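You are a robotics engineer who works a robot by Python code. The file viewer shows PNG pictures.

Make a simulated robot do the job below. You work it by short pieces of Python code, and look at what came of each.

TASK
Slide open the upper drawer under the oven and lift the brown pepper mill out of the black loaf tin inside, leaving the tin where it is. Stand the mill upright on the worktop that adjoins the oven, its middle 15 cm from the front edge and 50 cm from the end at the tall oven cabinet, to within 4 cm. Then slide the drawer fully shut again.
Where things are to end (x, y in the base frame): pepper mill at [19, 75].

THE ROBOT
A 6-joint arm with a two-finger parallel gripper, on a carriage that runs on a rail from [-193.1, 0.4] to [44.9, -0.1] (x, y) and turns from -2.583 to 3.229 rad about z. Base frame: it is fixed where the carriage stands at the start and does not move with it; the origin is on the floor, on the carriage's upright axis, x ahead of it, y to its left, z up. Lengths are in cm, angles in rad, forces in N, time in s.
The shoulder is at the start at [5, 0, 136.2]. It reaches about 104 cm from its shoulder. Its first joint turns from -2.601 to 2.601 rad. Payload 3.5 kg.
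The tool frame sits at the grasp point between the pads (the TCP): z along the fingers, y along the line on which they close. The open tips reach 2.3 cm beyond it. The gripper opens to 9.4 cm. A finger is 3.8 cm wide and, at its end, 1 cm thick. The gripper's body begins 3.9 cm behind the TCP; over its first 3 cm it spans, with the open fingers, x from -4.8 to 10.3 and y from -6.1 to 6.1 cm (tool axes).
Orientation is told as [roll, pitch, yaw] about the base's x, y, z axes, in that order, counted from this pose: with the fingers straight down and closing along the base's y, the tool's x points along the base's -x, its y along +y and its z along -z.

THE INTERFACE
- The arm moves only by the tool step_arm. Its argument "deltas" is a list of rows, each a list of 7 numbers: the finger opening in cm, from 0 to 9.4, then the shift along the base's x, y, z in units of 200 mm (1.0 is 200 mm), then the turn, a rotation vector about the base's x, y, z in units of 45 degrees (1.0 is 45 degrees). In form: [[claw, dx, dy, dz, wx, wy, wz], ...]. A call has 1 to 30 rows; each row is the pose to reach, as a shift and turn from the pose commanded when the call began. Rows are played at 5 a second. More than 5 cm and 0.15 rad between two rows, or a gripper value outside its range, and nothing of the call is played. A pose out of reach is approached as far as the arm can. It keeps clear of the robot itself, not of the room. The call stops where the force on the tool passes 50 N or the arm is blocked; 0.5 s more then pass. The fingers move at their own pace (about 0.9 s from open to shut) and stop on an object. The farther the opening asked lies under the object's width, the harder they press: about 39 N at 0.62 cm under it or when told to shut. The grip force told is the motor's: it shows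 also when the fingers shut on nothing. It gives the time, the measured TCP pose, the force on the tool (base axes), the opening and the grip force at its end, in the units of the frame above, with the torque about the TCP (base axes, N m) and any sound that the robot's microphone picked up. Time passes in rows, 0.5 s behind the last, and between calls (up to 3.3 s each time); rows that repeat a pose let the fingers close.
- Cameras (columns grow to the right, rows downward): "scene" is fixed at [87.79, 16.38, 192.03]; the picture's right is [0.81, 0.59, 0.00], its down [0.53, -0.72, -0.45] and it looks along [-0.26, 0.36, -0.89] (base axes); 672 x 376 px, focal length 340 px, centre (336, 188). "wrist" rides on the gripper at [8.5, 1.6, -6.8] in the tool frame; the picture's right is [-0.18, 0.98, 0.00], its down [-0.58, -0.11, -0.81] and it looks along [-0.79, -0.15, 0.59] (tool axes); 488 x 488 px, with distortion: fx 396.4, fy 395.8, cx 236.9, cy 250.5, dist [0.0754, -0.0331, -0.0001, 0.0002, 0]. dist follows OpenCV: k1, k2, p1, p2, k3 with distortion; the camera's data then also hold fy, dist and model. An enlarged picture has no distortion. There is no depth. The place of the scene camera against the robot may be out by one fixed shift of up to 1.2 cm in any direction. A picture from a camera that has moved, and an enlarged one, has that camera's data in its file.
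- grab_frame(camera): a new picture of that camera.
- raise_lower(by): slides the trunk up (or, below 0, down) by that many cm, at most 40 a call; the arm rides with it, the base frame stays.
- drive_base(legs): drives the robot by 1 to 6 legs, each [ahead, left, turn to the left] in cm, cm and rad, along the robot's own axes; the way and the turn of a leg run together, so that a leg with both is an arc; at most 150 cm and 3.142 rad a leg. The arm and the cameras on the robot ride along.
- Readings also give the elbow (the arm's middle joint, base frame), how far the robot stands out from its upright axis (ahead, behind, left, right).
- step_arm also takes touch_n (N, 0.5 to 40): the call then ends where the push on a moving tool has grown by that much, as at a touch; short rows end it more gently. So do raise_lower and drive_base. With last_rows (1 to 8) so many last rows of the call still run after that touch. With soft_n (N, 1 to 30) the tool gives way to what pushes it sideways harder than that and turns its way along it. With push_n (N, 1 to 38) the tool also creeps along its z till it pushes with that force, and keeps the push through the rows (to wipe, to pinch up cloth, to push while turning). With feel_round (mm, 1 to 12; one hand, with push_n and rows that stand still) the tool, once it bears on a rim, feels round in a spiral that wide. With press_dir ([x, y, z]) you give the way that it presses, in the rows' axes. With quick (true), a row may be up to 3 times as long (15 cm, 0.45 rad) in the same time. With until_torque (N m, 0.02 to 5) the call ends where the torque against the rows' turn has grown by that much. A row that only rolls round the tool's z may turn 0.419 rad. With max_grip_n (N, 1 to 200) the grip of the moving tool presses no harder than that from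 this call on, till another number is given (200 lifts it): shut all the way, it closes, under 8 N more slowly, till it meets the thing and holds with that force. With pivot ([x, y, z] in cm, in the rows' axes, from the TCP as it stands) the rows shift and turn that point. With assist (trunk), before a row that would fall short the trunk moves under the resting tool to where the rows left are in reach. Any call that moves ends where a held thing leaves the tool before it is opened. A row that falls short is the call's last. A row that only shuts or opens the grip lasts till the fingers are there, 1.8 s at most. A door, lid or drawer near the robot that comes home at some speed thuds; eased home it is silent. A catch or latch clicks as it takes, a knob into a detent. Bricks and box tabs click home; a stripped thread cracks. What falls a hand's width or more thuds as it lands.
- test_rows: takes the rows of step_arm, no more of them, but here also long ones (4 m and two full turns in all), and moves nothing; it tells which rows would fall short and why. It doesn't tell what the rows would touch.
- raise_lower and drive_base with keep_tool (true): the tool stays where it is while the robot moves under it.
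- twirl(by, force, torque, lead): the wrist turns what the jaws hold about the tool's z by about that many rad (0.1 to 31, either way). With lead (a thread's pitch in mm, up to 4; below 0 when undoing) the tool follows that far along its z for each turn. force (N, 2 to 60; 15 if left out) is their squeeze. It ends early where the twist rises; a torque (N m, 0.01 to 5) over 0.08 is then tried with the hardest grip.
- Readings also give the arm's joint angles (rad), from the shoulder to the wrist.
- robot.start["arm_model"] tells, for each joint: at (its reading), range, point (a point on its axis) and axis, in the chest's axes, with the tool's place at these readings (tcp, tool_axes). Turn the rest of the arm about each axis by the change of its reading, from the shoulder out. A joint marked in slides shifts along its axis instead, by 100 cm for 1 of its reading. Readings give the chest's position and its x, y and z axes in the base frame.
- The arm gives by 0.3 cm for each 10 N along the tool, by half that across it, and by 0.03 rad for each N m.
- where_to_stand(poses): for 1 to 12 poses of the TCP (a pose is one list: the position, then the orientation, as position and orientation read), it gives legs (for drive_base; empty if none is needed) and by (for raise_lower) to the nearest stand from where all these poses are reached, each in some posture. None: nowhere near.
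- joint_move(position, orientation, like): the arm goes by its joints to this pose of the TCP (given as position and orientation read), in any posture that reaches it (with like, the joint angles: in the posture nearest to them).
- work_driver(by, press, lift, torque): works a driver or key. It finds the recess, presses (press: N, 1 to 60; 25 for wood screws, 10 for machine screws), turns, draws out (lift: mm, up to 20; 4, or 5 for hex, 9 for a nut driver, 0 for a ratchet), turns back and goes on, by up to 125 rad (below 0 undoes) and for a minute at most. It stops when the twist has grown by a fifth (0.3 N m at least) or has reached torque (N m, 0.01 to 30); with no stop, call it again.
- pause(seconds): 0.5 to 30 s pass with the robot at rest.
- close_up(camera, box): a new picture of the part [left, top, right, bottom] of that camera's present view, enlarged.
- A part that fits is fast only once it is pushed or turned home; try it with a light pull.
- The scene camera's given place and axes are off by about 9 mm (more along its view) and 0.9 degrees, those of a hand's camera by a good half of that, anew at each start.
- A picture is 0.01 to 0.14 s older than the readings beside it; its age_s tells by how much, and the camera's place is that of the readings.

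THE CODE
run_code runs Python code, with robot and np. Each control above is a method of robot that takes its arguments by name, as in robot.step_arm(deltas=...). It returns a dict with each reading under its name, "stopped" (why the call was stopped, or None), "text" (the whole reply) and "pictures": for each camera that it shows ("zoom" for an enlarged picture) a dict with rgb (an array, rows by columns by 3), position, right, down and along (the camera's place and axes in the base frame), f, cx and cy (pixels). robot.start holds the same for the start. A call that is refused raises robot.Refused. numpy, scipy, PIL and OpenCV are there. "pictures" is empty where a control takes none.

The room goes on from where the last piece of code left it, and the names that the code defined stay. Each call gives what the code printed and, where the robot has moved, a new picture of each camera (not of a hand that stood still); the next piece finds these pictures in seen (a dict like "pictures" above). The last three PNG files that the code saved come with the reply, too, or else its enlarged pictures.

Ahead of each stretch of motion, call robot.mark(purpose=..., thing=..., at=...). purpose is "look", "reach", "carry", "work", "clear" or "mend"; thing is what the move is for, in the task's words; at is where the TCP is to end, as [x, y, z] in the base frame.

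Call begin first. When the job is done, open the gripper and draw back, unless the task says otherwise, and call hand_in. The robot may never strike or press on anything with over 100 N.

Request:
begin()

```text
The code runs in /workdir/runs/start0.
clock: 0.0
position: [55.28, 29.45, 118.93]
orientation: [0.0, -0.002, 0.0]
wrist_force: [0.3, 0.0, -0.1]
moment: [0.01, 0.01, -0.02]
opening: 9.4
finger_force: 0.1
joint angles: [-0.529, 0.0, 0.091, 0.091, 0.0, -1.571, 0.529]
elbow: [46.77, 24.41, 136.02]
trunk travel left (down, up): [-88.7, 8.3]
robot x, y, heading: [-0.1, -0.02, -0.001]
stands out: [65.9, 214.1, 35.5, 21.9]
chest position: [0.0, 0.02, 136.37]
chest axes: [[1.0, 0.0, 0.0], [0.0, 1.0, 0.0], [0.0, 0.0, 1.0]]
at 0 s; pictures: scene, wrist
```

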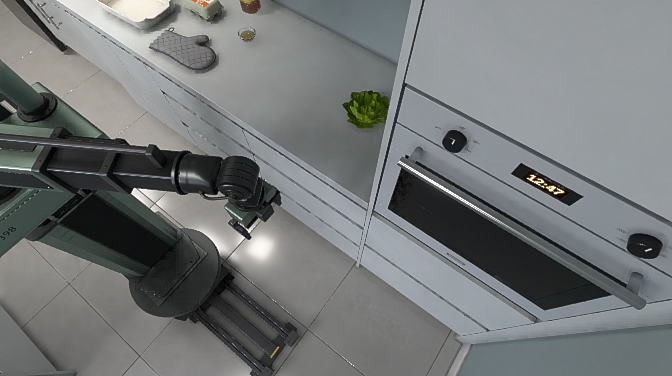

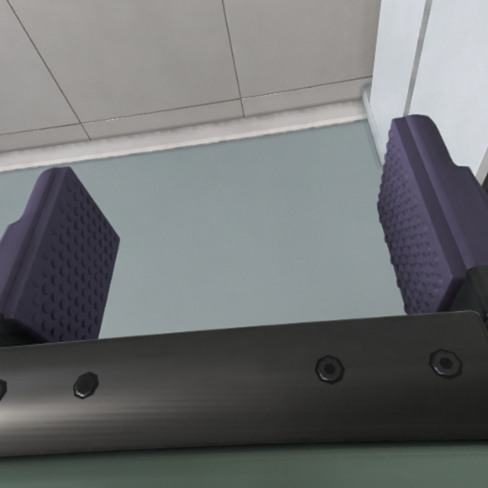

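```python
import json
s=robot.start
for k,v in s.items():
    if k!='pictures': print(k, v)
for c,p in s['pictures'].items():
    print(c,{k:(v if k!='rgb' else v.shape) for k,v in p.items()})
from PIL import Image
Image.fromarray(s['pictures']['scene']['rgb']).resize((2016,1128),Image.LANCZOS).save('scene0.png')
z=robot.close_up(camera='scene',box=[330,170,560,376])
print(z.keys())
Image.fromarray(z['pictures']['zoom']['rgb']).save('z1.png')
print({k:(v if k!='rgb' else v.shape) for k,v in z['pictures']['zoom'].items()})
```

```text
stopped None
text clock: 0.0
position: [55.28, 29.45, 118.93]
orientation: [0.0, -0.002, 0.0]
wrist_force: [0.3, 0.0, -0.1]
moment: [0.01, 0.01, -0.02]
opening: 9.4
finger_force: 0.1
joint angles: [-0.529, 0.0, 0.091, 0.091, 0.0, -1.571, 0.529]
elbow: [46.77, 24.41, 136.02]
trunk travel left (down, up): [-88.7, 8.3]
robot x, y, heading: [-0.1, -0.02, -0.001]
stands out: [65.9, 214.1, 35.5, 21.9]
chest position: [0.0, 0.02, 136.37]
chest axes: [[1.0, 0.0, 0.0], [0.0, 1.0, 0.0], [0.0, 0.0, 1.0]]
clock 0.0
position [55.28, 29.45, 118.93]
orientation [0.0, -0.002, 0.0]
wrist_force [0.3, 0.0, -0.1]
moment [0.01, 0.01, -0.02]
opening 9.4
finger_force 0.1
joint angles [-0.529, 0.0, 0.091, 0.091, 0.0, -1.571, 0.529]
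elbow [46.77, 24.41, 136.02]
trunk travel left (down, up) [-88.7, 8.3]
robot x, y, heading [-0.1, -0.02, -0.001]
stands out [65.9, 214.1, 35.5, 21.9]
chest position [0.0, 0.02, 136.37]
chest axes [[1.0, 0.0, 0.0], [0.0, 1.0, 0.0], [0.0, 0.0, 1.0]]
arm_model {'at': [-0.52796, 0.0, 0.09128, 0.09128, 0.0, -1.5708, 0.52796], 'range': [[-2.56563, 2.56563], [0.0, 0.0], [0.0, 0.24435], [0.0, 0.24435], [-2.86234, 2.86234], [-2.00713, 2.00713], [-3.00197, 3.00197]], 'point': [[5.0, 0.0, -11.0], [5.0, 0.0, 0.0], [37.08, 18.71, 0.0], [46.7, 24.32, 0.0], [46.7, 24.32, 0.0], [55.34, 29.36, 0.0], [55.34, 29.36, -6.5]], 'axis': [[0.0, 0.0, -1.0], [0.0, 0.0, 0.0], [0.8638, 0.5038, 0.0], [0.8638, 0.5038, 0.0], [0.8638, 0.5038, 0.0], [0.5038, -0.8638, 0.0001], [0.0, -0.0001, -1.0]], 'slides': [False, False, True, True, False, False, False], 'tcp': [55.34, 29.36, -17.2], 'tool_axes': [[-1.0, 0.0, 0.0], [0.0, 1.0, -0.0001], [0.0, -0.0001, -1.0]]}
scene {'position': array([ 87.79,  16.38, 192.03]), 'right': array([0.8091, 0.5877, 0.    ]), 'down': array([ 0.5253, -0.7232, -0.4484]), 'along': array([-0.2635,  0.3628, -0.8938]), 'f': 339.9, 'cx': 336.0, 'cy': 188.0, 'age_s': 0.036, 'rgb': (376, 672, 3)}
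wrist {'position': array([ 46.75,  31.04, 125.86]), 'right': array([ 1.834e-01,  9.830e-01, -7.000e-04]), 'down': array([ 0.5815, -0.1079,  0.8064]), 'along': array([ 0.7926, -0.1483, -0.5914]), 'f': 396.4, 'cx': 236.9, 'cy': 250.5, 'fy': 395.8, 'dist': array([ 0.0754, -0.0331, -0.0001,  0.0002,  0.    ]), 'model': 'radial', 'age_s': 0.026, 'rgb': (488, 488, 3)}
dict_keys(['stopped', 'text', '1.83 times; it has an f, cx and cy of its own', 'pictures'])
{'position': array([ 87.79,  16.38, 192.03]), 'right': array([0.8091, 0.5877, 0.    ]), 'down': array([ 0.5253, -0.7232, -0.4484]), 'along': array([-0.2635,  0.3628, -0.8938]), 'f': 620.5, 'cx': 137.0, 'cy': 32.9, 'age_s': 0.036, 'rgb': (376, 672, 3)}
at 0 s; pictures: z1.png
```

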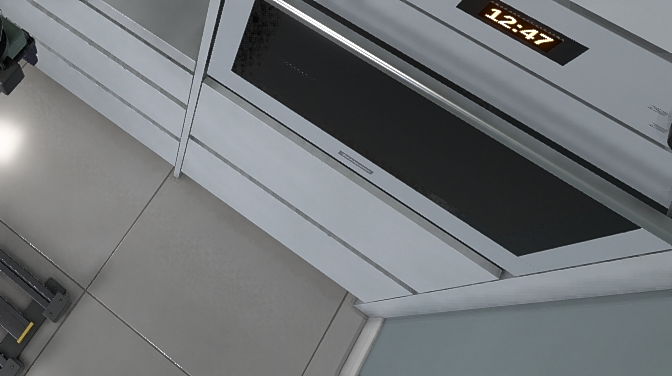

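```python
def zoom(cam,box,name):
    z=robot.close_up(camera=cam,box=box)['pictures']['zoom']
    Image.fromarray(z['rgb']).save(name)
    print(name,{k:(v if k!='rgb' else v.shape) for k,v in z.items()})
    return z
zA=zoom('scene',[330,190,442,253],'zA.png')
zB=zoom('scene',[450,290,562,353],'zB.png')
zC=zoom('scene',[320,230,432,293],'zC.png')
```

```text
zA.png {'position': array([ 87.79,  16.38, 192.03]), 'right': array([0.8091, 0.5877, 0.    ]), 'down': array([ 0.5253, -0.7232, -0.4484]), 'along': array([-0.2635,  0.3628, -0.8938]), 'f': 2028.8, 'cx': 37.6, 'cy': -11.9, 'age_s': 0.036, 'rgb': (376, 672, 3)}
zB.png {'position': array([ 87.79,  16.38, 192.03]), 'right': array([0.8091, 0.5877, 0.    ]), 'down': array([ 0.5253, -0.7232, -0.4484]), 'along': array([-0.2635,  0.3628, -0.8938]), 'f': 2028.8, 'cx': -678.6, 'cy': -608.8, 'age_s': 0.036, 'rgb': (376, 672, 3)}
zC.png {'position': array([ 87.79,  16.38, 192.03]), 'right': array([0.8091, 0.5877, 0.    ]), 'down': array([ 0.5253, -0.7232, -0.4484]), 'along': array([-0.2635,  0.3628, -0.8938]), 'f': 2028.8, 'cx': 97.3, 'cy': -250.7, 'age_s': 0.036, 'rgb': (376, 672, 3)}
at 0 s; pictures: zA.png, zB.png, zC.png
```

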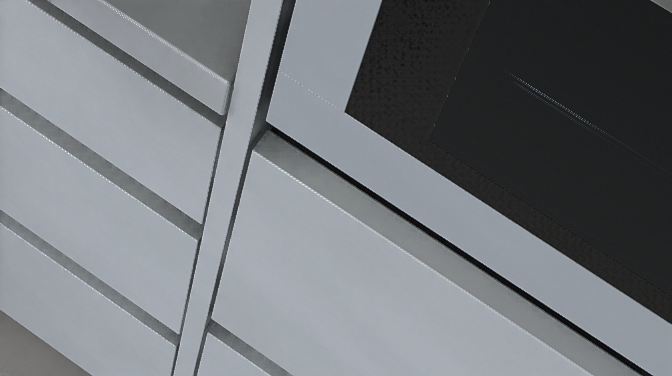

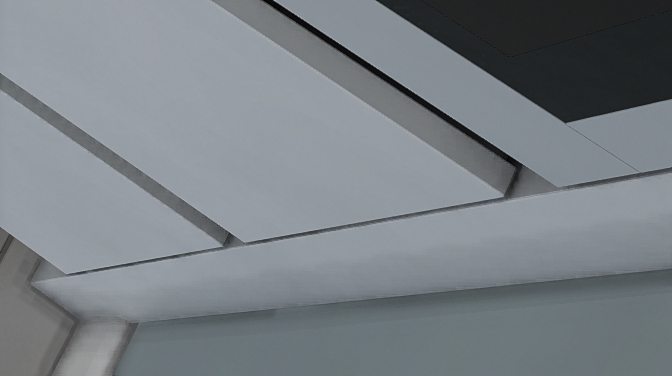

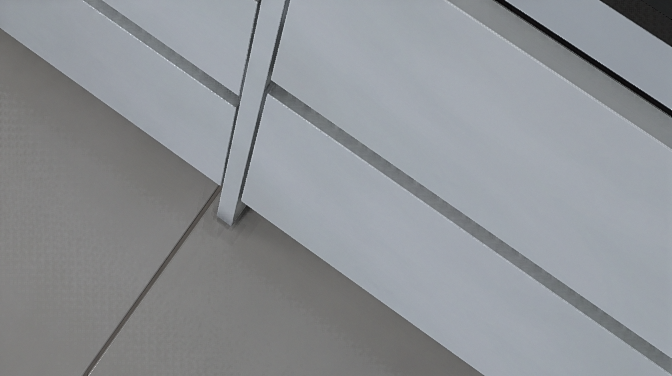

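View /workdir/runs/start0/scene0.png

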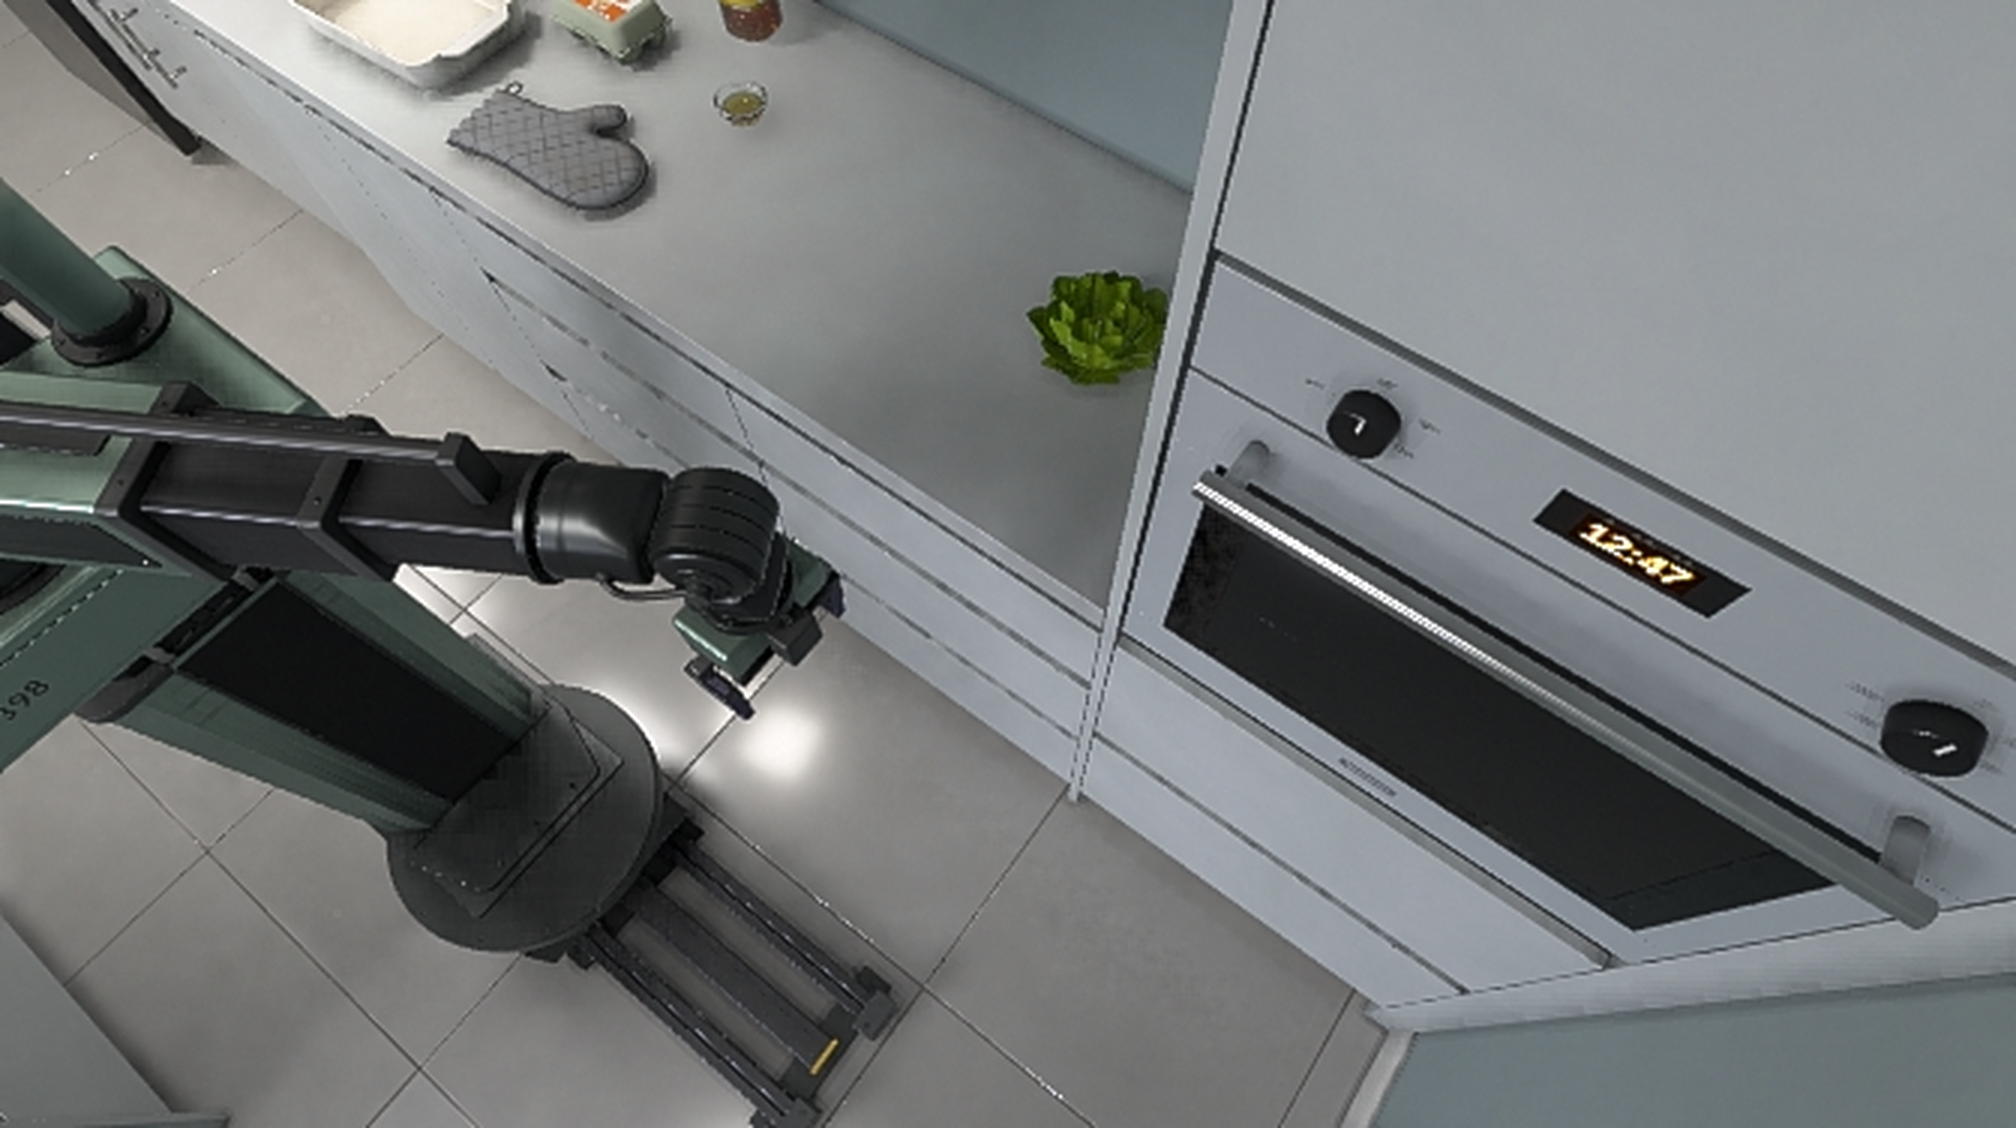

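```python
import cv2
S=s['pictures']['scene']
def ray(p,u,v):
    if 'dist' in p and p.get('dist') is not None:
        K=np.array([[p['f'],0,p['cx']],[0,p.get('fy',p['f']),p['cy']],[0,0,1]])
        q=cv2.undistortPoints(np.array([[[u,v]]],float),K,np.array(p['dist'],float))[0,0]
    else:
        q=[(u-p['cx'])/p['f'],(v-p['cy'])/p.get('fy',p['f'])]
    d=np.array(p['along'])+q[0]*np.array(p['right'])+q[1]*np.array(p['down'])
    return np.array(p['position'],float),d/np.linalg.norm(d)
def hit(p,u,v,ax,val):
    o,d=ray(p,u,v); t=(val-o[ax])/d[ax]; return np.round(o+t*d,2)
def proj(p,X):
    r=np.array(X,float)-p['position']; z=r@p['along']; x=r@p['right']/z; y=r@p['down']/z
    if p.get('dist') is not None:
        k1,k2,p1,p2,k3=p['dist']; r2=x*x+y*y; f=1+k1*r2+k2*r2*r2+k3*r2**3
        x,y=x*f+2*p1*x*y+p2*(r2+2*x*x), y*f+p1*(r2+2*y*y)+2*p2*x*y
    return np.array([p['cx']+p['f']*x,p['cy']+p.get('fy',p['f'])*y])
print('panel foot',hit(zC,217,221,2,0),hit(zC,232,226,2,0))
print('right foot',hit(zB,32,283,2,0))
for Y in (59,60,61,62):
    print('Y',Y)
    print(' upper drawer TL',hit(zA,253,150,1,Y),'BL',hit(zA,212,318,1,Y),'TR',hit(zB,503,197,1,Y),'BR',hit(zB,245,243,1,Y))
    print(' lower TL',hit(zC,267,95,1,Y),'BL',hit(zC,243,202,1,Y),'TR',hit(zB,222,246,1,Y),'BR',hit(zB,67,274,1,Y))
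    print(' oven BL',hit(zA,266,122,1,Y),'BR',hit(zB,556,187,1,Y))
    print(' worktop corner',hit(zA,230,82,1,Y),hit(zA,224,113,1,Y))
print(robot.where_to_stand(poses=[[100,55,70,0,0,0]]))
```

```text
panel foot [69.78 60.5   0.  ] [71.19 60.95  0.  ]
right foot [131.94  60.52   0.  ]
Y 59
 upper drawer TL [72.05 59.   84.22] BL [72.15 59.   52.71] TR [130.26  59.    82.7 ] BR [130.24  59.    50.87]
 lower TL [72.1  59.   48.81] BL [72.36 59.   18.17] TR [130.14  59.    47.36] BR [130.14  59.    16.3 ]
 oven BL [72.39 59.   88.8 ] BR [130.23  59.    87.65]
 worktop corner [69.81 59.   90.8 ] [69.84 59.   86.54]
Y 60
 upper drawer TL [71.69 60.   81.69] BL [71.78 60.   49.44] TR [131.26  60.    80.13] BR [131.23  60.    47.56]
 lower TL [71.73 60.   45.45] BL [72.   60.   14.09] TR [131.14  60.    43.97] BR [131.13  60.    12.18]
 oven BL [72.03 60.   86.38] BR [131.23  60.    85.2 ]
 worktop corner [69.39 60.   88.43] [69.41 60.   84.07]
Y 61
 upper drawer TL [71.32 61.   79.16] BL [71.41 61.   46.17] TR [132.25  61.    77.57] BR [132.23  61.    44.25]
 lower TL [71.36 61.   42.09] BL [71.64 61.   10.01] TR [132.13  61.    40.57] BR [132.13  61.     8.05]
 oven BL [71.67 61.   83.95] BR [132.22  61.    82.75]
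 worktop corner [68.96 61.   86.05] [68.99 61.   81.59]
Y 62
 upper drawer TL [70.95 62.   76.63] BL [71.05 62.   42.9 ] TR [133.25  62.    75.  ] BR [133.23  62.    40.94]
 lower TL [70.99 62.   38.73] BL [71.28 62.    5.93] TR [133.13  62.    37.18] BR [133.12  62.     3.93]
 oven BL [71.31 62.   81.53] BR [133.22  62.    80.3 ]
 worktop corner [68.54 62.   83.68] [68.57 62.   79.12]
{'stopped': None, 'text': 'legs: None\nby: None', 'legs': None, 'by': None, 'pictures': {}}
at 0 s; pictures: scene, wrist
```

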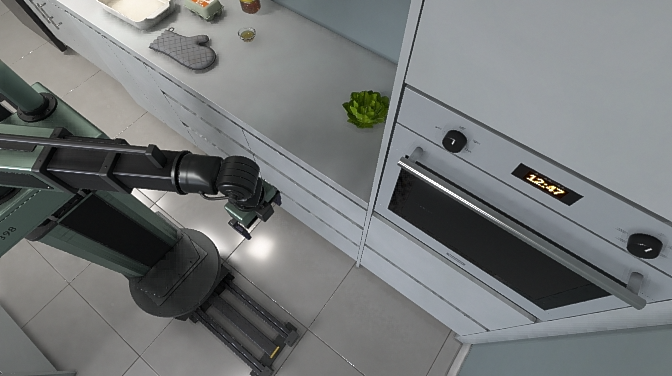

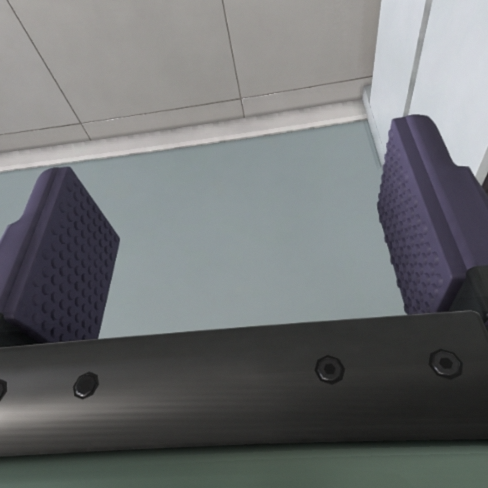

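```python
w0=zoom('wrist',[340,0,488,148],'w0.png')
w1=zoom('wrist',[400,100,488,188],'w1.png')
zD=zoom('scene',[365,205,421,237],'zD.png')
for p in ([60,40,100,0,0,0],[90,50,100,0,0,0],[100,50,100,0,0,0],[90,50,80,0,0,0],[90,55,85,0.8,0,0],[100,58,82,1.57,0,0],[19,75,105,0,0,0],[100,30,70,0,0,0]):
    print(p,robot.where_to_stand(poses=[p])['text'].replace('\n',' | '))
```

```text
w0.png {'position': array([ 46.75,  31.04, 125.86]), 'right': array([ 1.834e-01,  9.830e-01, -7.000e-04]), 'down': array([ 0.5815, -0.1079,  0.8064]), 'along': array([ 0.7926, -0.1483, -0.5914]), 'f': 1340.6, 'cx': -339.1, 'cy': 826.0, 'age_s': 0.026, 'rgb': (488, 488, 3)}
w1.png {'position': array([ 46.75,  31.04, 125.86]), 'right': array([ 1.834e-01,  9.830e-01, -7.000e-04]), 'down': array([ 0.5815, -0.1079,  0.8064]), 'along': array([ 0.7926, -0.1483, -0.5914]), 'f': 2230.7, 'cx': -895.0, 'cy': 831.5, 'age_s': 0.026, 'rgb': (488, 488, 3)}
zD.png {'position': array([ 87.79,  16.38, 192.03]), 'right': array([0.8091, 0.5877, 0.    ]), 'down': array([ 0.5253, -0.7232, -0.4484]), 'along': array([-0.2635,  0.3628, -0.8938]), 'f': 3994.1, 'cx': -333.8, 'cy': -199.8, 'age_s': 0.036, 'rgb': (376, 672, 3)}
[60, 40, 100, 0, 0, 0] legs: None | by: None
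[90, 50, 100, 0, 0, 0] legs: None | by: None
[100, 50, 100, 0, 0, 0] legs: None | by: None
[90, 50, 80, 0, 0, 0] legs: None | by: None
[90, 55, 85, 0.8, 0, 0] legs: None | by: None
[100, 58, 82, 1.57, 0, 0] legs: None | by: None
[19, 75, 105, 0, 0, 0] legs: None | by: None
[100, 30, 70, 0, 0, 0] legs: None | by: None
at 0 s; pictures: scene, wrist, w0.png, w1.png, zD.png
```

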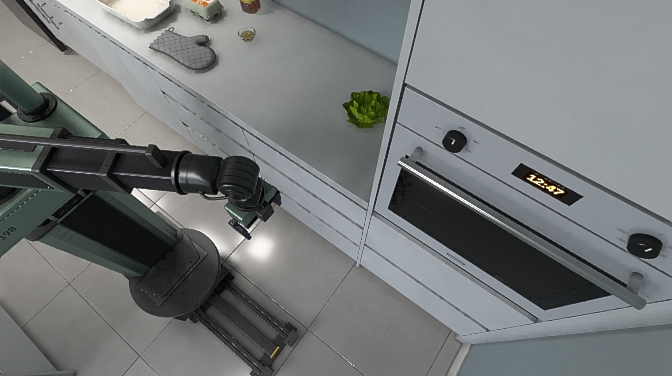

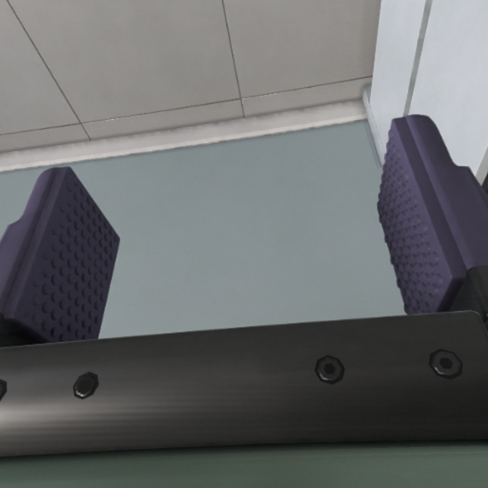

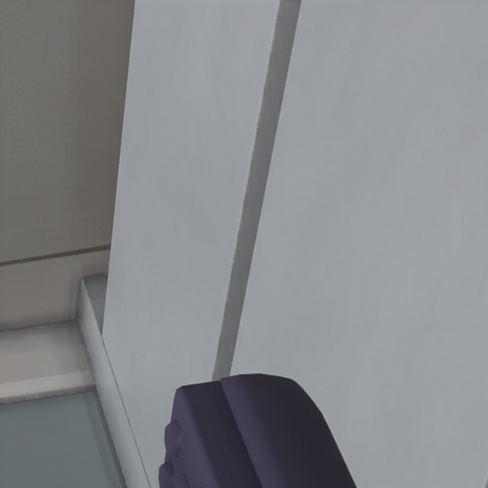

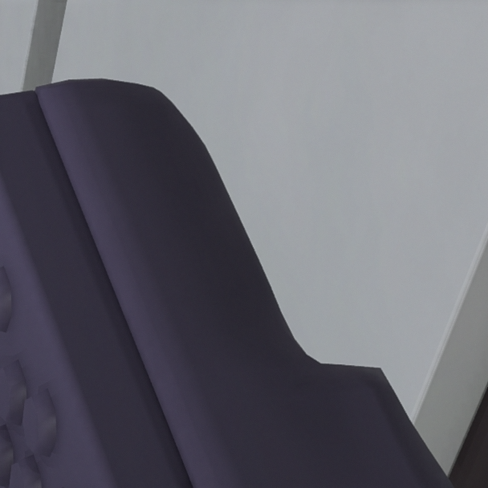

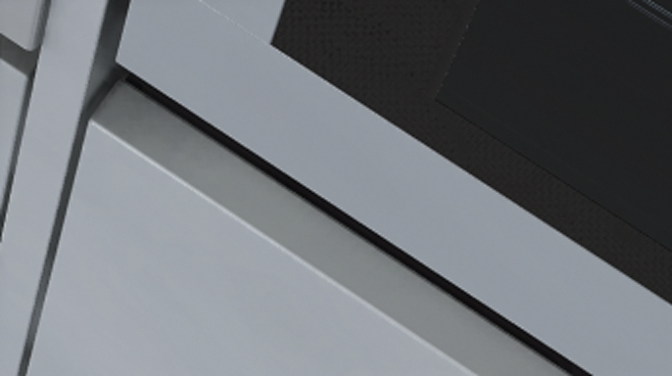

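```python
print(hit(zD,90,121,1,60.5),hit(zD,121,79,2,80.4), hit(zD,116,62,1,60.5))
# wrist camera edges
for Y in (59.5,60,60.5,61,61.5):
    print(Y,'lower top',hit(w0,280,0,1,Y),hit(w0,212,378,1,Y),'upper bottom',hit(w0,301,0,1,Y),hit(w0,230,376,1,Y),'upper top',hit(w1,487,232,1,Y),hit(w1,411,424,1,Y),'bottom',hit(w0,135,0,1,Y),hit(w0,102,335,1,Y))
print(hit(w0,80,279,2,0), hit(w0,107,275,2,0))
print(robot.where_to_stand(poses=[[55.28,29.45,118.93,0,0,0]])['text'])
print(robot.where_to_stand(poses=[[55.28,29.45,110.93,0,0,0]])['text'])
for d in ([9.4,0,0,-1,0,0,0],[9.4,0.5,0.5,0,0,0,0],[9.4,1,1,-2,1,0,0]):
    print(robot.test_rows(deltas=[d])['text'])
```

```text
[71.51 60.5  80.27] [71.54 62.14 80.4 ] [71.84 60.5  85.29]
59.5 lower top [86.44 59.5  42.61] [112.44  59.5   41.88] upper bottom [85.08 59.5  45.92] [109.72  59.5   45.45] upper top [90.33 59.5  78.87] [97.3  59.5  78.79] bottom [100.19  59.5    9.32] [131.6   59.5    8.26]
60 lower top [87.14 60.   41.15] [113.6   60.    40.41] upper bottom [85.75 60.   44.51] [110.82  60.    44.03] upper top [91.1  60.   78.04] [98.18 60.   77.97] bottom [101.13  60.     7.27] [133.09  60.     6.2 ]
60.5 lower top [87.84 60.5  39.68] [114.75  60.5   38.93] upper bottom [86.42 60.5  43.11] [111.93  60.5   42.62] upper top [91.87 60.5  77.22] [99.07 60.5  77.14] bottom [102.07  60.5    5.22] [134.58  60.5    4.13]
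61 lower top [88.53 61.   38.22] [115.9   61.    37.46] upper bottom [87.1 61.  41.7] [113.03  61.    41.21] upper top [92.63 61.   76.39] [99.96 61.   76.31] bottom [103.01  61.     3.18] [136.07  61.     2.06]
61.5 lower top [89.23 61.5  36.76] [117.06  61.5   35.98] upper bottom [87.77 61.5  40.3 ] [114.14  61.5   39.8 ] upper top [93.4  61.5  75.57] [100.85  61.5   75.49] bottom [103.95  61.5    1.13] [137.56  61.5   -0.  ]
[130.51  58.8    0.  ] [130.55  61.47   0.  ]
legs: []
by: 0.0
legs: None
by: None
would fall short: row 1 (row 1: the arm can't take that pose from this posture; short by 19.9 cm and 0.0 rad; the last pose is in reach with the trunk moved by -20.0 cm; with assist the robot looks for a place from which the rows are in reach)
every row is in reach
would fall short: row 1 (row 1: the arm can't take that pose from this posture; short by 48.9 cm and 0.768 rad; the last pose is in reach with the trunk moved by -45.0 cm; with assist the robot looks for a place from which the rows are in reach)
at 0 s; pictures: scene, wrist
```

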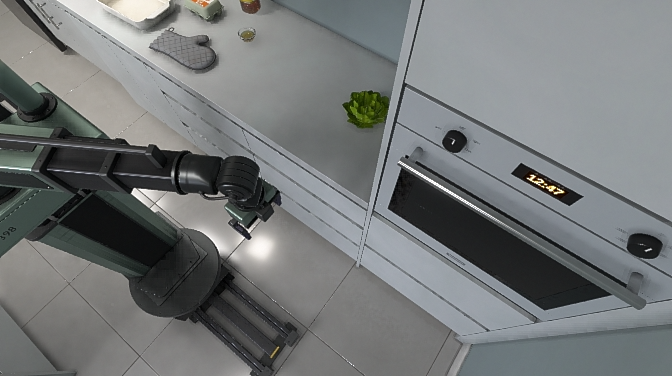

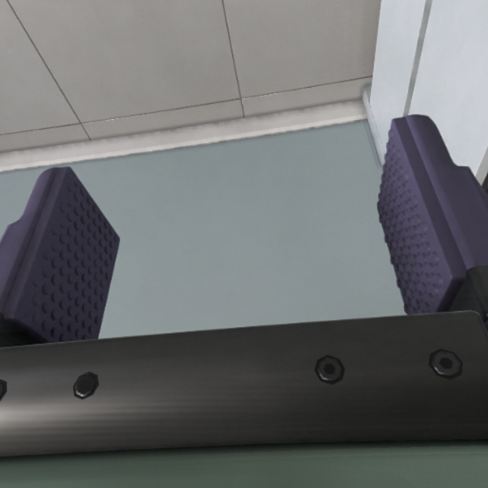

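```python
for dz in (-1,-2,-3,-4,-5,-6,-8,2,4,6):
    print(dz,robot.test_rows(deltas=[[9.4,0,0,dz/20,0,0,0]])['text'][:200])
for a in (0.3,0.7):
    print(a,robot.test_rows(deltas=[[9.4,0,17.2*np.sin(a)/20,17.2*(1-np.cos(a))/20,a/(np.pi/4),0,0]])['text'][:200])
for z in (0,45,75,90):
    print(z,hit(S,0,304,2,z),hit(S,52,371,2,z),hit(S,76,372,2,z))
for X in ([72,20,78],[131,20,78],[72,20,50],[131,20,50],[131,60,50],[19,75,89]):
    print(X,proj(S,X))
zE=zoom('scene',[0,280,150,376],'zE.png')
zF=zoom('scene',[190,150,310,250],'zF.png')
w2=zoom('wrist',[340,100,488,330],'w2.png')
```

```text
-1 would fall short: row 1 (row 1: the arm can't take that pose from this posture; short by 1.0 cm and 0.0 rad; no clear posture reaches the last pose from here; with assist the robot looks for a place f
-2 would fall short: row 1 (row 1: the arm can't take that pose from this posture; short by 2.0 cm and 0.0 rad; no clear posture reaches the last pose from here; with assist the robot looks for a place f
-3 would fall short: row 1 (row 1: the arm can't take that pose from this posture; short by 2.9 cm and 0.0 rad; no clear posture reaches the last pose from here; with assist the robot looks for a place f
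-4 would fall short: row 1 (row 1: the arm can't take that pose from this posture; short by 3.9 cm and 0.0 rad; no clear posture reaches the last pose from here; with assist the robot looks for a place f
-5 would fall short: row 1 (row 1: the arm can't take that pose from this posture; short by 4.9 cm and 0.0 rad; the last pose is in reach with the trunk moved by -5.0 cm; with assist the robot looks for 
-6 would fall short: row 1 (row 1: the arm can't take that pose from this posture; short by 5.9 cm and 0.0 rad; no clear posture reaches the last pose from here; with assist the robot looks for a place f
-8 would fall short: row 1 (row 1: the arm can't take that pose from this posture; short by 7.9 cm and 0.0 rad; no clear posture reaches the last pose from here; with assist the robot looks for a place f
2 would fall short: row 1 (row 1: the arm can't take that pose from this posture; short by 2.0 cm and 0.0 rad; no clear posture reaches the last pose from here; with assist the robot looks for a place f
4 would fall short: row 1 (row 1: the arm can't take that pose from this posture; short by 4.1 cm and 0.0 rad; no clear posture reaches the last pose from here; with assist the robot looks for a place f
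6 would fall short: row 1 (row 1: the arm can't take that pose from this posture; short by 6.1 cm and 0.0 rad; no clear posture reaches the last pose from here; with assist the robot looks for a place f
0.3 every row is in reach
0.7 would fall short: row 1 (row 1: the arm can't take that pose from this posture; short by 11.5 cm and 0.681 rad; another posture of the arm reaches the last pose; with assist the robot looks for a plac
0 [-74.38 -68.91   0.  ] [-23.3  -71.18   0.  ] [-13.26 -64.42   0.  ]
45 [-36.38 -48.93  45.  ] [  2.73 -50.66  45.  ] [ 10.42 -45.49  45.  ]
75 [-11.04 -35.6   75.  ] [ 20.09 -36.98  75.  ] [ 26.21 -32.87  75.  ]
90 [  1.63 -28.94  90.  ] [ 28.77 -30.14  90.  ] [ 34.1  -26.55  90.  ]
[72, 20, 78] [302.29860353 315.29103835]
[131, 20, 78] [473.2540567  451.53151103]
[72, 20, 50] [308.66789808 323.46104777]
[131, 20, 50] [443.86362407 431.61489809]
[131, 60, 50] [492.76576315 329.86908613]
[19, 75, 89] [281.176678   104.42023084]
zE.png {'position': array([ 87.79,  16.38, 192.03]), 'right': array([0.8091, 0.5877, 0.    ]), 'down': array([ 0.5253, -0.7232, -0.4484]), 'along': array([-0.2635,  0.3628, -0.8938]), 'f': 1331.4, 'cx': 1316.0, 'cy': -360.3, 'age_s': 0.036, 'rgb': (376, 672, 3)}
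zF.png {'position': array([ 87.79,  16.38, 192.03]), 'right': array([0.8091, 0.5877, 0.    ]), 'down': array([ 0.5253, -0.7232, -0.4484]), 'along': array([-0.2635,  0.3628, -0.8938]), 'f': 1278.1, 'cx': 659.4, 'cy': 142.9, 'age_s': 0.036, 'rgb': (376, 672, 3)}
w2.png {'position': array([ 46.75,  31.04, 125.86]), 'right': array([ 1.834e-01,  9.830e-01, -7.000e-04]), 'down': array([ 0.5815, -0.1079,  0.8064]), 'along': array([ 0.7926, -0.1483, -0.5914]), 'f': 849.9, 'cx': -41.4, 'cy': 318.5, 'age_s': 0.026, 'rgb': (488, 488, 3)}
at 0 s; pictures: scene, wrist, zE.png, zF.png, w2.png
```

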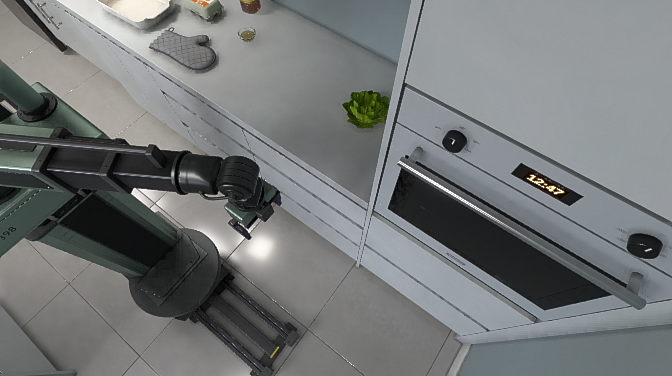

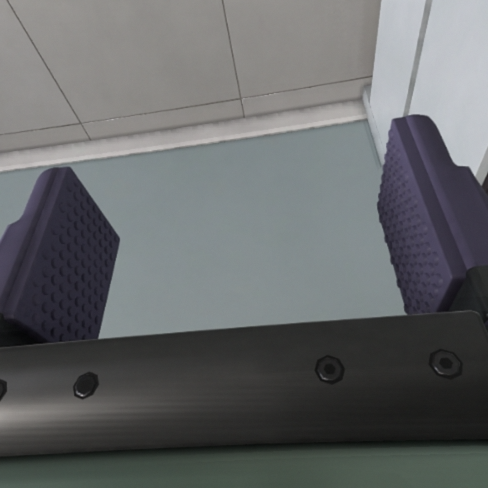

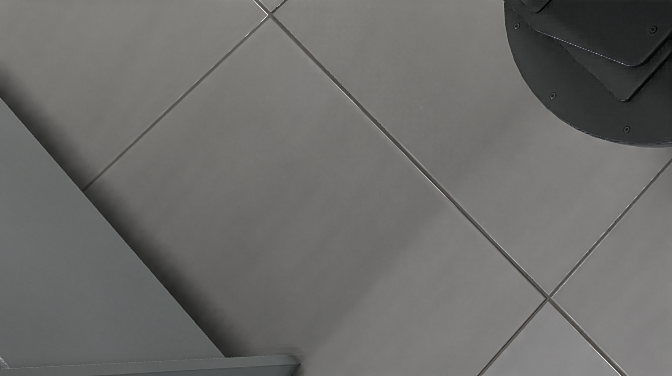

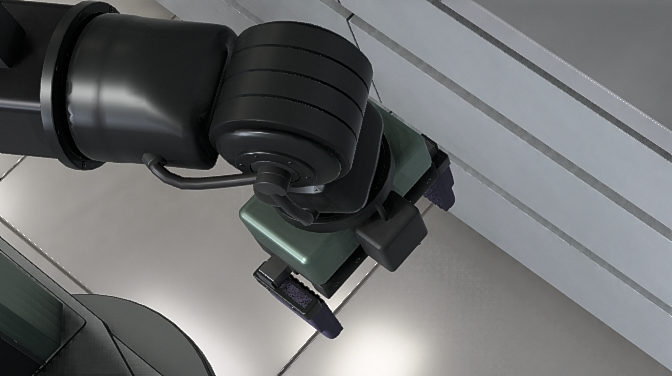

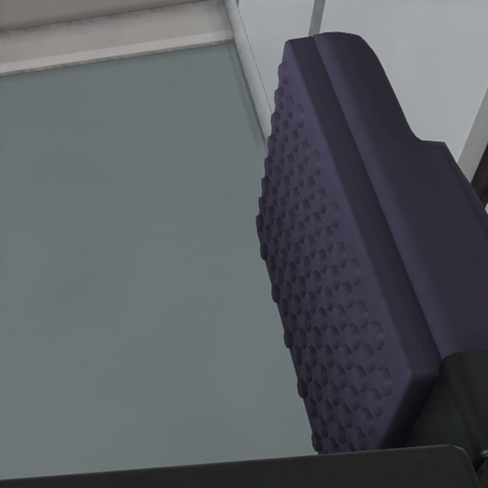

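```python
from scipy.spatial.transform import Rotation as Ro
R0=np.diag([-1.,1,-1])
def Rof(o): return Ro.from_euler('xyz',o).as_matrix()@R0
P=np.array(s['position']);R=Rof(s['orientation'])
for uv in [(286,41),(313,36),(345,33),(362,38),(380,62),(412,135),(444,142),(487,213),(440,360),(418,378),(487,350)]:
    print(uv,np.round(R.T@(hit(w2,*uv,0,53.38)-P),2))
print('far tip',np.round(R.T@(hit(w2,256,220,0,57.18)-P),2))
W0=s['pictures']['wrist']
for uv in [(68,167),(52,168),(38,178),(20,218),(8,226),(0,242),(22,322)]:
    print(uv,np.round(R.T@(hit(W0,*uv,0,53.38)-P),2))
print(proj(zF,W0['position']),proj(zF,P),proj(zF,P+[0,0,17.2]),proj(zF,P+[0,-5.2,-2.3]),proj(zF,P+[0,5.2,-2.3]))
def wristc(P,R): return np.array(P)-17.2*R[:,2]
# test tilt with level wrist centre
def rows_to(P0,R0_,poses,g):
    rows=[]
    for i,(p,r) in enumerate(poses):
        rv=Ro.from_matrix(r@R0_.T).as_rotvec()
        gi=g[i] if hasattr(g,'__len__') else g
        rows.append([float(gi)]+list((np.array(p)-P0)/20)+list(rv/(np.pi/4)))
    return rows
Wc=wristc(P,R)
poses=[]
for a in np.linspace(0,0.75,9)[1:]:
    r=Rof([a,0,0]); poses.append((Wc+17.2*r[:,2],r))
print(robot.test_rows(deltas=rows_to(P,R,poses,9.4))['text'])
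```

```text
(286, 41) [1.9  4.21 1.49]
(313, 36) [1.9  4.51 1.5 ]
(345, 33) [1.9  4.85 1.47]
(362, 38) [1.9  5.   1.34]
(380, 62) [1.9  5.07 0.89]
(412, 135) [ 1.9   5.05 -0.29]
(444, 142) [ 1.9   5.31 -0.45]
(487, 213) [ 1.9   5.37 -1.43]
(440, 360) [ 1.89  4.48 -2.97]
(418, 378) [ 1.89  4.26 -3.12]
(487, 350) [ 1.89  4.87 -2.92]
far tip [-1.9   4.34  2.12]
(68, 167) [ 1.9  -4.41  1.53]
(52, 168) [ 1.9  -4.9   1.58]
(38, 178) [ 1.9  -5.22  1.24]
(20, 218) [ 1.9  -5.25 -0.21]
(8, 226) [ 1.9  -5.49 -0.44]
(0, 242) [ 1.9  -5.51 -0.94]
(22, 322) [ 1.89 -4.14 -3.21]
[241.89061209 100.62580644] [356.75444822 244.44457124] [283.21941914 113.3235105 ] [307.84541869 321.93605549] [418.49574126 197.35906425]
every row is in reach
at 0 s; pictures: scene, wrist
```

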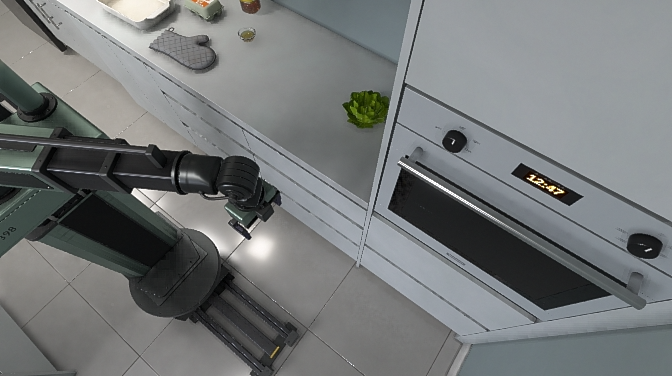

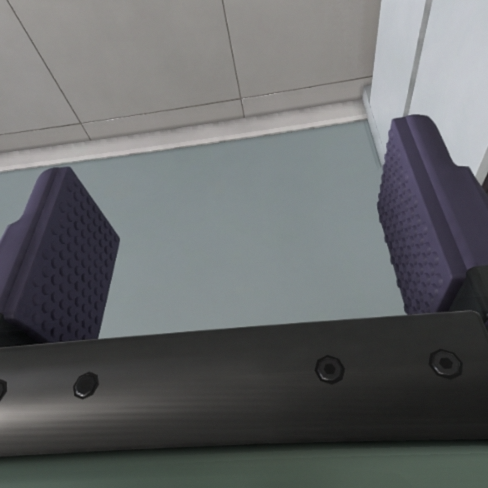

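```python
def brief(r):
    print({k:r.get(k) for k in ('clock','position','orientation','wrist_force','moment','opening','finger_force','joint angles','chest position','robot x, y, heading','stopped')})
    for line in r['text'].split('\n'):
        if 'sound' in line.lower() or 'heard' in line.lower(): print(line)
views=[]
def snap(name):
    p=robot.grab_frame(camera='wrist')['pictures']['wrist']; q=robot.grab_frame(camera='scene')['pictures']['scene']
    views.append((name,p,q)); return p,q
robot.mark(purpose='reach',thing='upper drawer under the oven',at=[101,56,77])
r=robot.drive_base(legs=[[35,0,0]]); brief(r)
snap('driven')
r=robot.raise_lower(by=-40); brief(r)
snap('low')
Image.fromarray(views[0][1]['rgb']).save('v0.png')
```

```text
{'clock': 2.5, 'position': [89.84, 29.38, 119.06], 'orientation': [0.002, 0.002, 0.006], 'wrist_force': [-0.4, -0.8, -0.6], 'moment': [-0.02, 0.04, 0.01], 'opening': 9.4, 'finger_force': 0.1, 'joint angles': [-0.529, 0.0, 0.091, 0.091, 0.0, -1.571, 0.529], 'chest position': [34.67, -0.11, 136.23], 'robot x, y, heading': [34.66, -0.31, 0.007], 'stopped': None}
{'clock': 7.3, 'position': [89.93, 29.35, 78.98], 'orientation': [0.002, 0.002, 0.006], 'wrist_force': [0.1, -0.1, 0.0], 'moment': [-0.01, -0.04, 0.0], 'opening': 9.4, 'finger_force': 0.0, 'joint angles': [-0.527, 0.0, 0.091, 0.091, 0.0, -1.571, 0.527], 'chest position': [34.8, -0.17, 96.17], 'robot x, y, heading': [34.71, -0.31, 0.007], 'stopped': None}
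at 7 s; pictures: scene, wrist, v0.png
```

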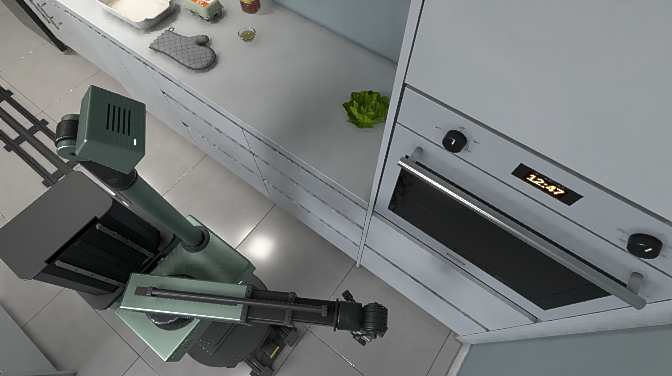

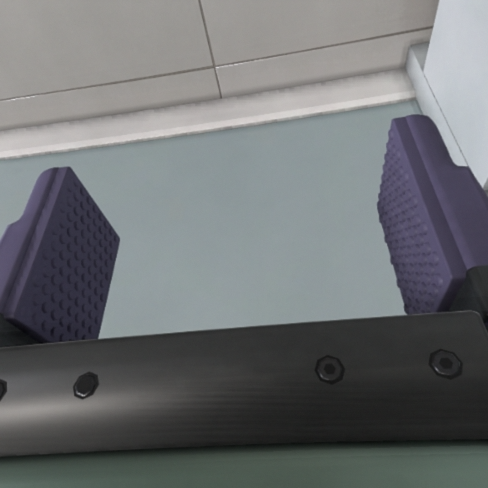

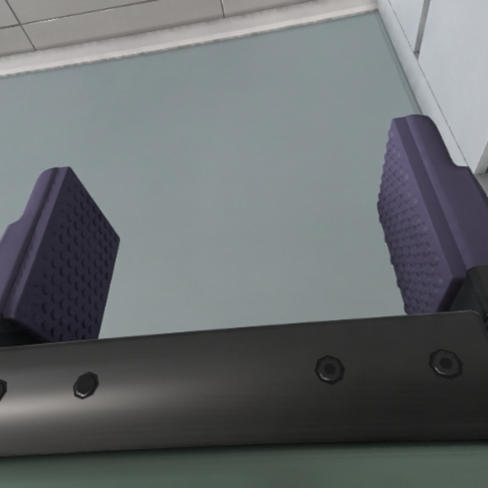

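```python
from scipy.spatial.transform import Slerp
st=dict(r)
def cur():
    return np.array(st['position'],float),Rof(st['orientation'])
def do(r):
    st.update({k:v for k,v in r.items()}); brief(r); return r
def path_W(Wa,Ra,Wb,Rb,n,ease=True):
    sl=Slerp([0,1],Ro.from_matrix([Ra,Rb])); out=[]
    for t in np.linspace(0,1,n+1)[1:]:
        u=(0.5-0.5*np.cos(np.pi*t))*0.6+0.4*t if ease else t
        r=sl(u).as_matrix(); w=Wa+(Wb-Wa)*u
        out.append((w+17.2*r[:,2],r))
    return out
P,R=cur(); Wc=wristc(P,R); print(Wc)
Rb=Rof([np.radians(52),0,0]); Wb=np.array([100.5,34,Wc[2]])
poses=path_W(Wc,R,Wb,Rb,10)
rows=rows_to(P,R,poses,9.4)
t=robot.test_rows(deltas=rows)['text'];print(t)
if 'every row' in t:
    do(robot.step_arm(deltas=rows))
    p1,q1=snap('near1')
    Image.fromarray(p1['rgb']).resize((976,976),Image.LANCZOS).save('n1.png')
```

```text
[89.96460569 29.31580704 96.1799312 ]
every row is in reach
{'clock': 9.8, 'position': [100.5, 47.59, 85.75], 'orientation': [0.902, -0.001, 0.002], 'wrist_force': [-0.8, 0.4, 1.0], 'moment': [-0.02, 0.0, 0.02], 'opening': 9.4, 'finger_force': 0.1, 'joint angles': [-0.506, 0.0, 0.148, 0.148, 0.836, -1.178, 0.333], 'chest position': [34.69, -0.0, 96.28], 'robot x, y, heading': [34.71, -0.31, 0.007], 'stopped': None}
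at 10 s; pictures: scene, wrist, n1.png
```

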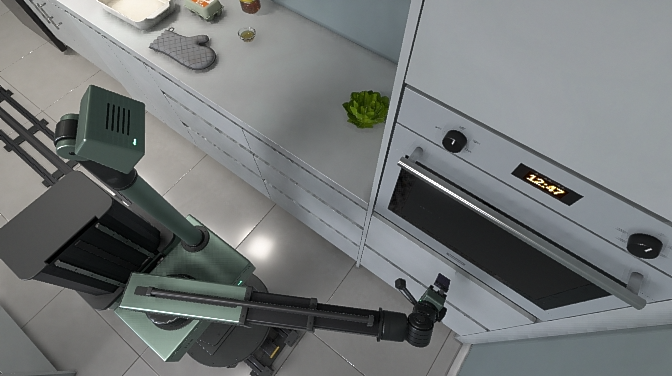

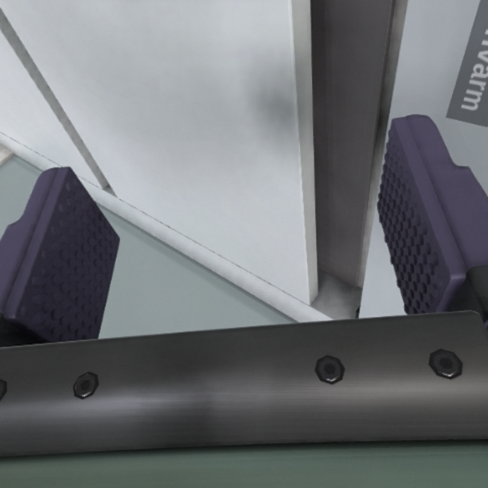

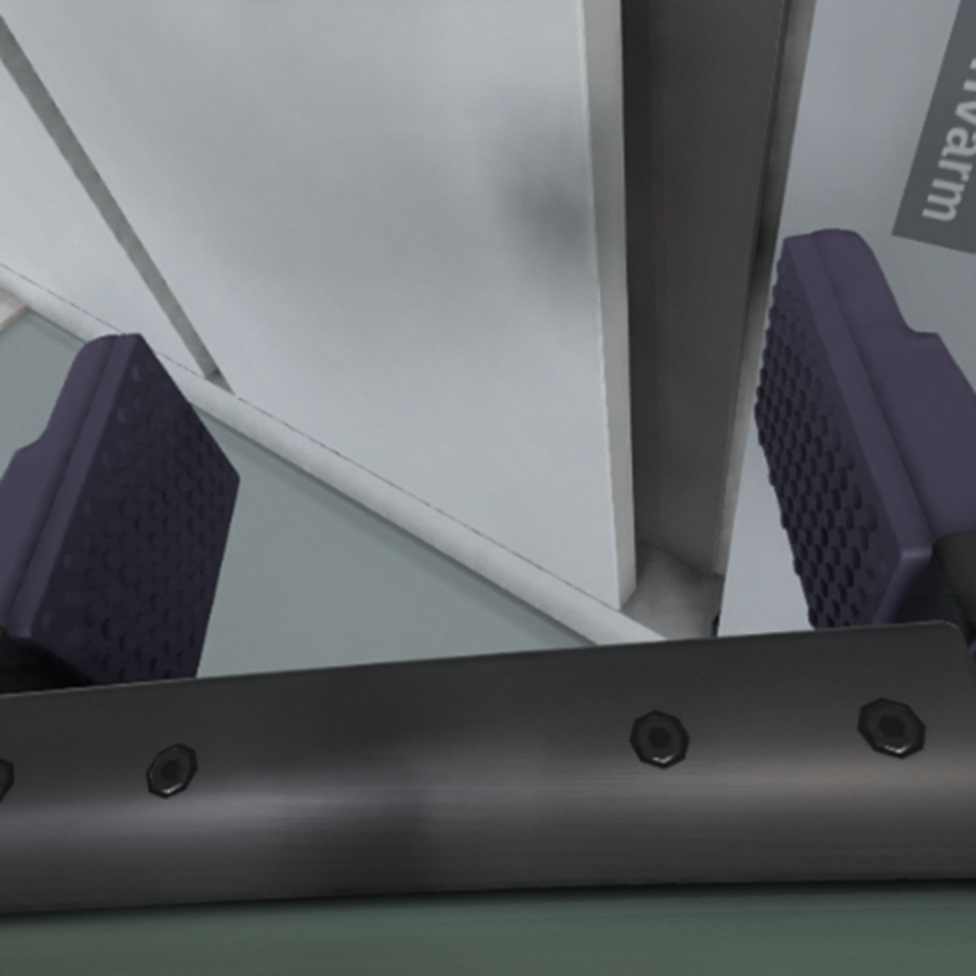

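```python
a1=zoom('wrist',[260,180,400,320],'a1.png')
a2=zoom('wrist',[270,0,430,160],'a2.png')
a3=zoom('scene',[395,255,507,318],'a3.png')
print(p1['position'])
def yz(p,u,v):
    o,d=ray(p,u,v); return o[1:], d[2]/d[1]
for nm,uvs in dict(front=[(581,0),(600,300),(619,608)],back=[(621,0),(628,300),(635,590)],chan_top=[(783,0),(750,320),(719,572)],oven=[(815,0),(785,225),(720,620)],upperbot=[(0,15),(235,393)],lowertop=[(0,58),(205,378)]).items():
    print(nm,[np.round(yz(p1,u/2-0.25,v/2-0.25)[1],4) for u,v in uvs],[tuple(hit(p1,u/2-.25,v/2-.25,1,Y)) for Y in (60,) for u,v in uvs])
```

```text
a1.png {'position': array([91.96, 43.09, 91.16]), 'right': array([0.1833, 0.6086, 0.7719]), 'down': array([ 0.5823, -0.7   ,  0.4137]), 'along': array([ 0.7921,  0.3737, -0.4827]), 'f': 1383.5, 'cx': -77.6, 'cy': 245.6, 'age_s': 0.044, 'rgb': (488, 488, 3)}
a2.png {'position': array([91.96, 43.09, 91.16]), 'right': array([0.1833, 0.6086, 0.7719]), 'down': array([ 0.5823, -0.7   ,  0.4137]), 'along': array([ 0.7921,  0.3737, -0.4827]), 'f': 1230.6, 'cx': -100.4, 'cy': 762.2, 'age_s': 0.044, 'rgb': (488, 488, 3)}
a3.png {'position': array([ 87.79,  16.38, 192.03]), 'right': array([0.8091, 0.5877, 0.    ]), 'down': array([ 0.5253, -0.7232, -0.4484]), 'along': array([-0.2635,  0.3628, -0.8938]), 'f': 2028.8, 'cx': -350.3, 'cy': -399.9, 'age_s': 0.022, 'rgb': (376, 672, 3)}
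[91.96 43.09 91.16]
front [np.float64(-0.7189), np.float64(-0.7203), np.float64(-0.7347)] [(np.float64(100.67), np.float64(60.0), np.float64(79.0)), (np.float64(109.58), np.float64(60.0), np.float64(78.98)), (np.float64(131.08), np.float64(60.0), np.float64(78.74))]
back [np.float64(-0.6541), np.float64(-0.657), np.float64(-0.6708)] [(np.float64(100.56), np.float64(60.0), np.float64(80.1)), (np.float64(109.19), np.float64(60.0), np.float64(80.05)), (np.float64(128.07), np.float64(60.0), np.float64(79.82))]
chan_top [np.float64(-0.4308), np.float64(-0.4197), np.float64(-0.4208)] [(np.float64(100.19), np.float64(60.0), np.float64(83.87)), (np.float64(108.45), np.float64(60.0), np.float64(84.06)), (np.float64(122.5), np.float64(60.0), np.float64(84.04))]
oven [np.float64(-0.3929), np.float64(-0.3861), np.float64(-0.403)] [(np.float64(100.13), np.float64(60.0), np.float64(84.52)), (np.float64(105.18), np.float64(60.0), np.float64(84.63)), (np.float64(126.57), np.float64(60.0), np.float64(84.35))]
upperbot [np.float64(-2.684), np.float64(-2.6874)] [(np.float64(105.14), np.float64(60.0), np.float64(45.77)), (np.float64(130.78), np.float64(60.0), np.float64(45.72))]
lowertop [np.float64(-2.8783), np.float64(-2.9102)] [(np.float64(107.6), np.float64(60.0), np.float64(42.49)), (np.float64(131.05), np.float64(60.0), np.float64(41.95))]
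at 10 s; pictures: a1.png, a2.png, a3.png
```

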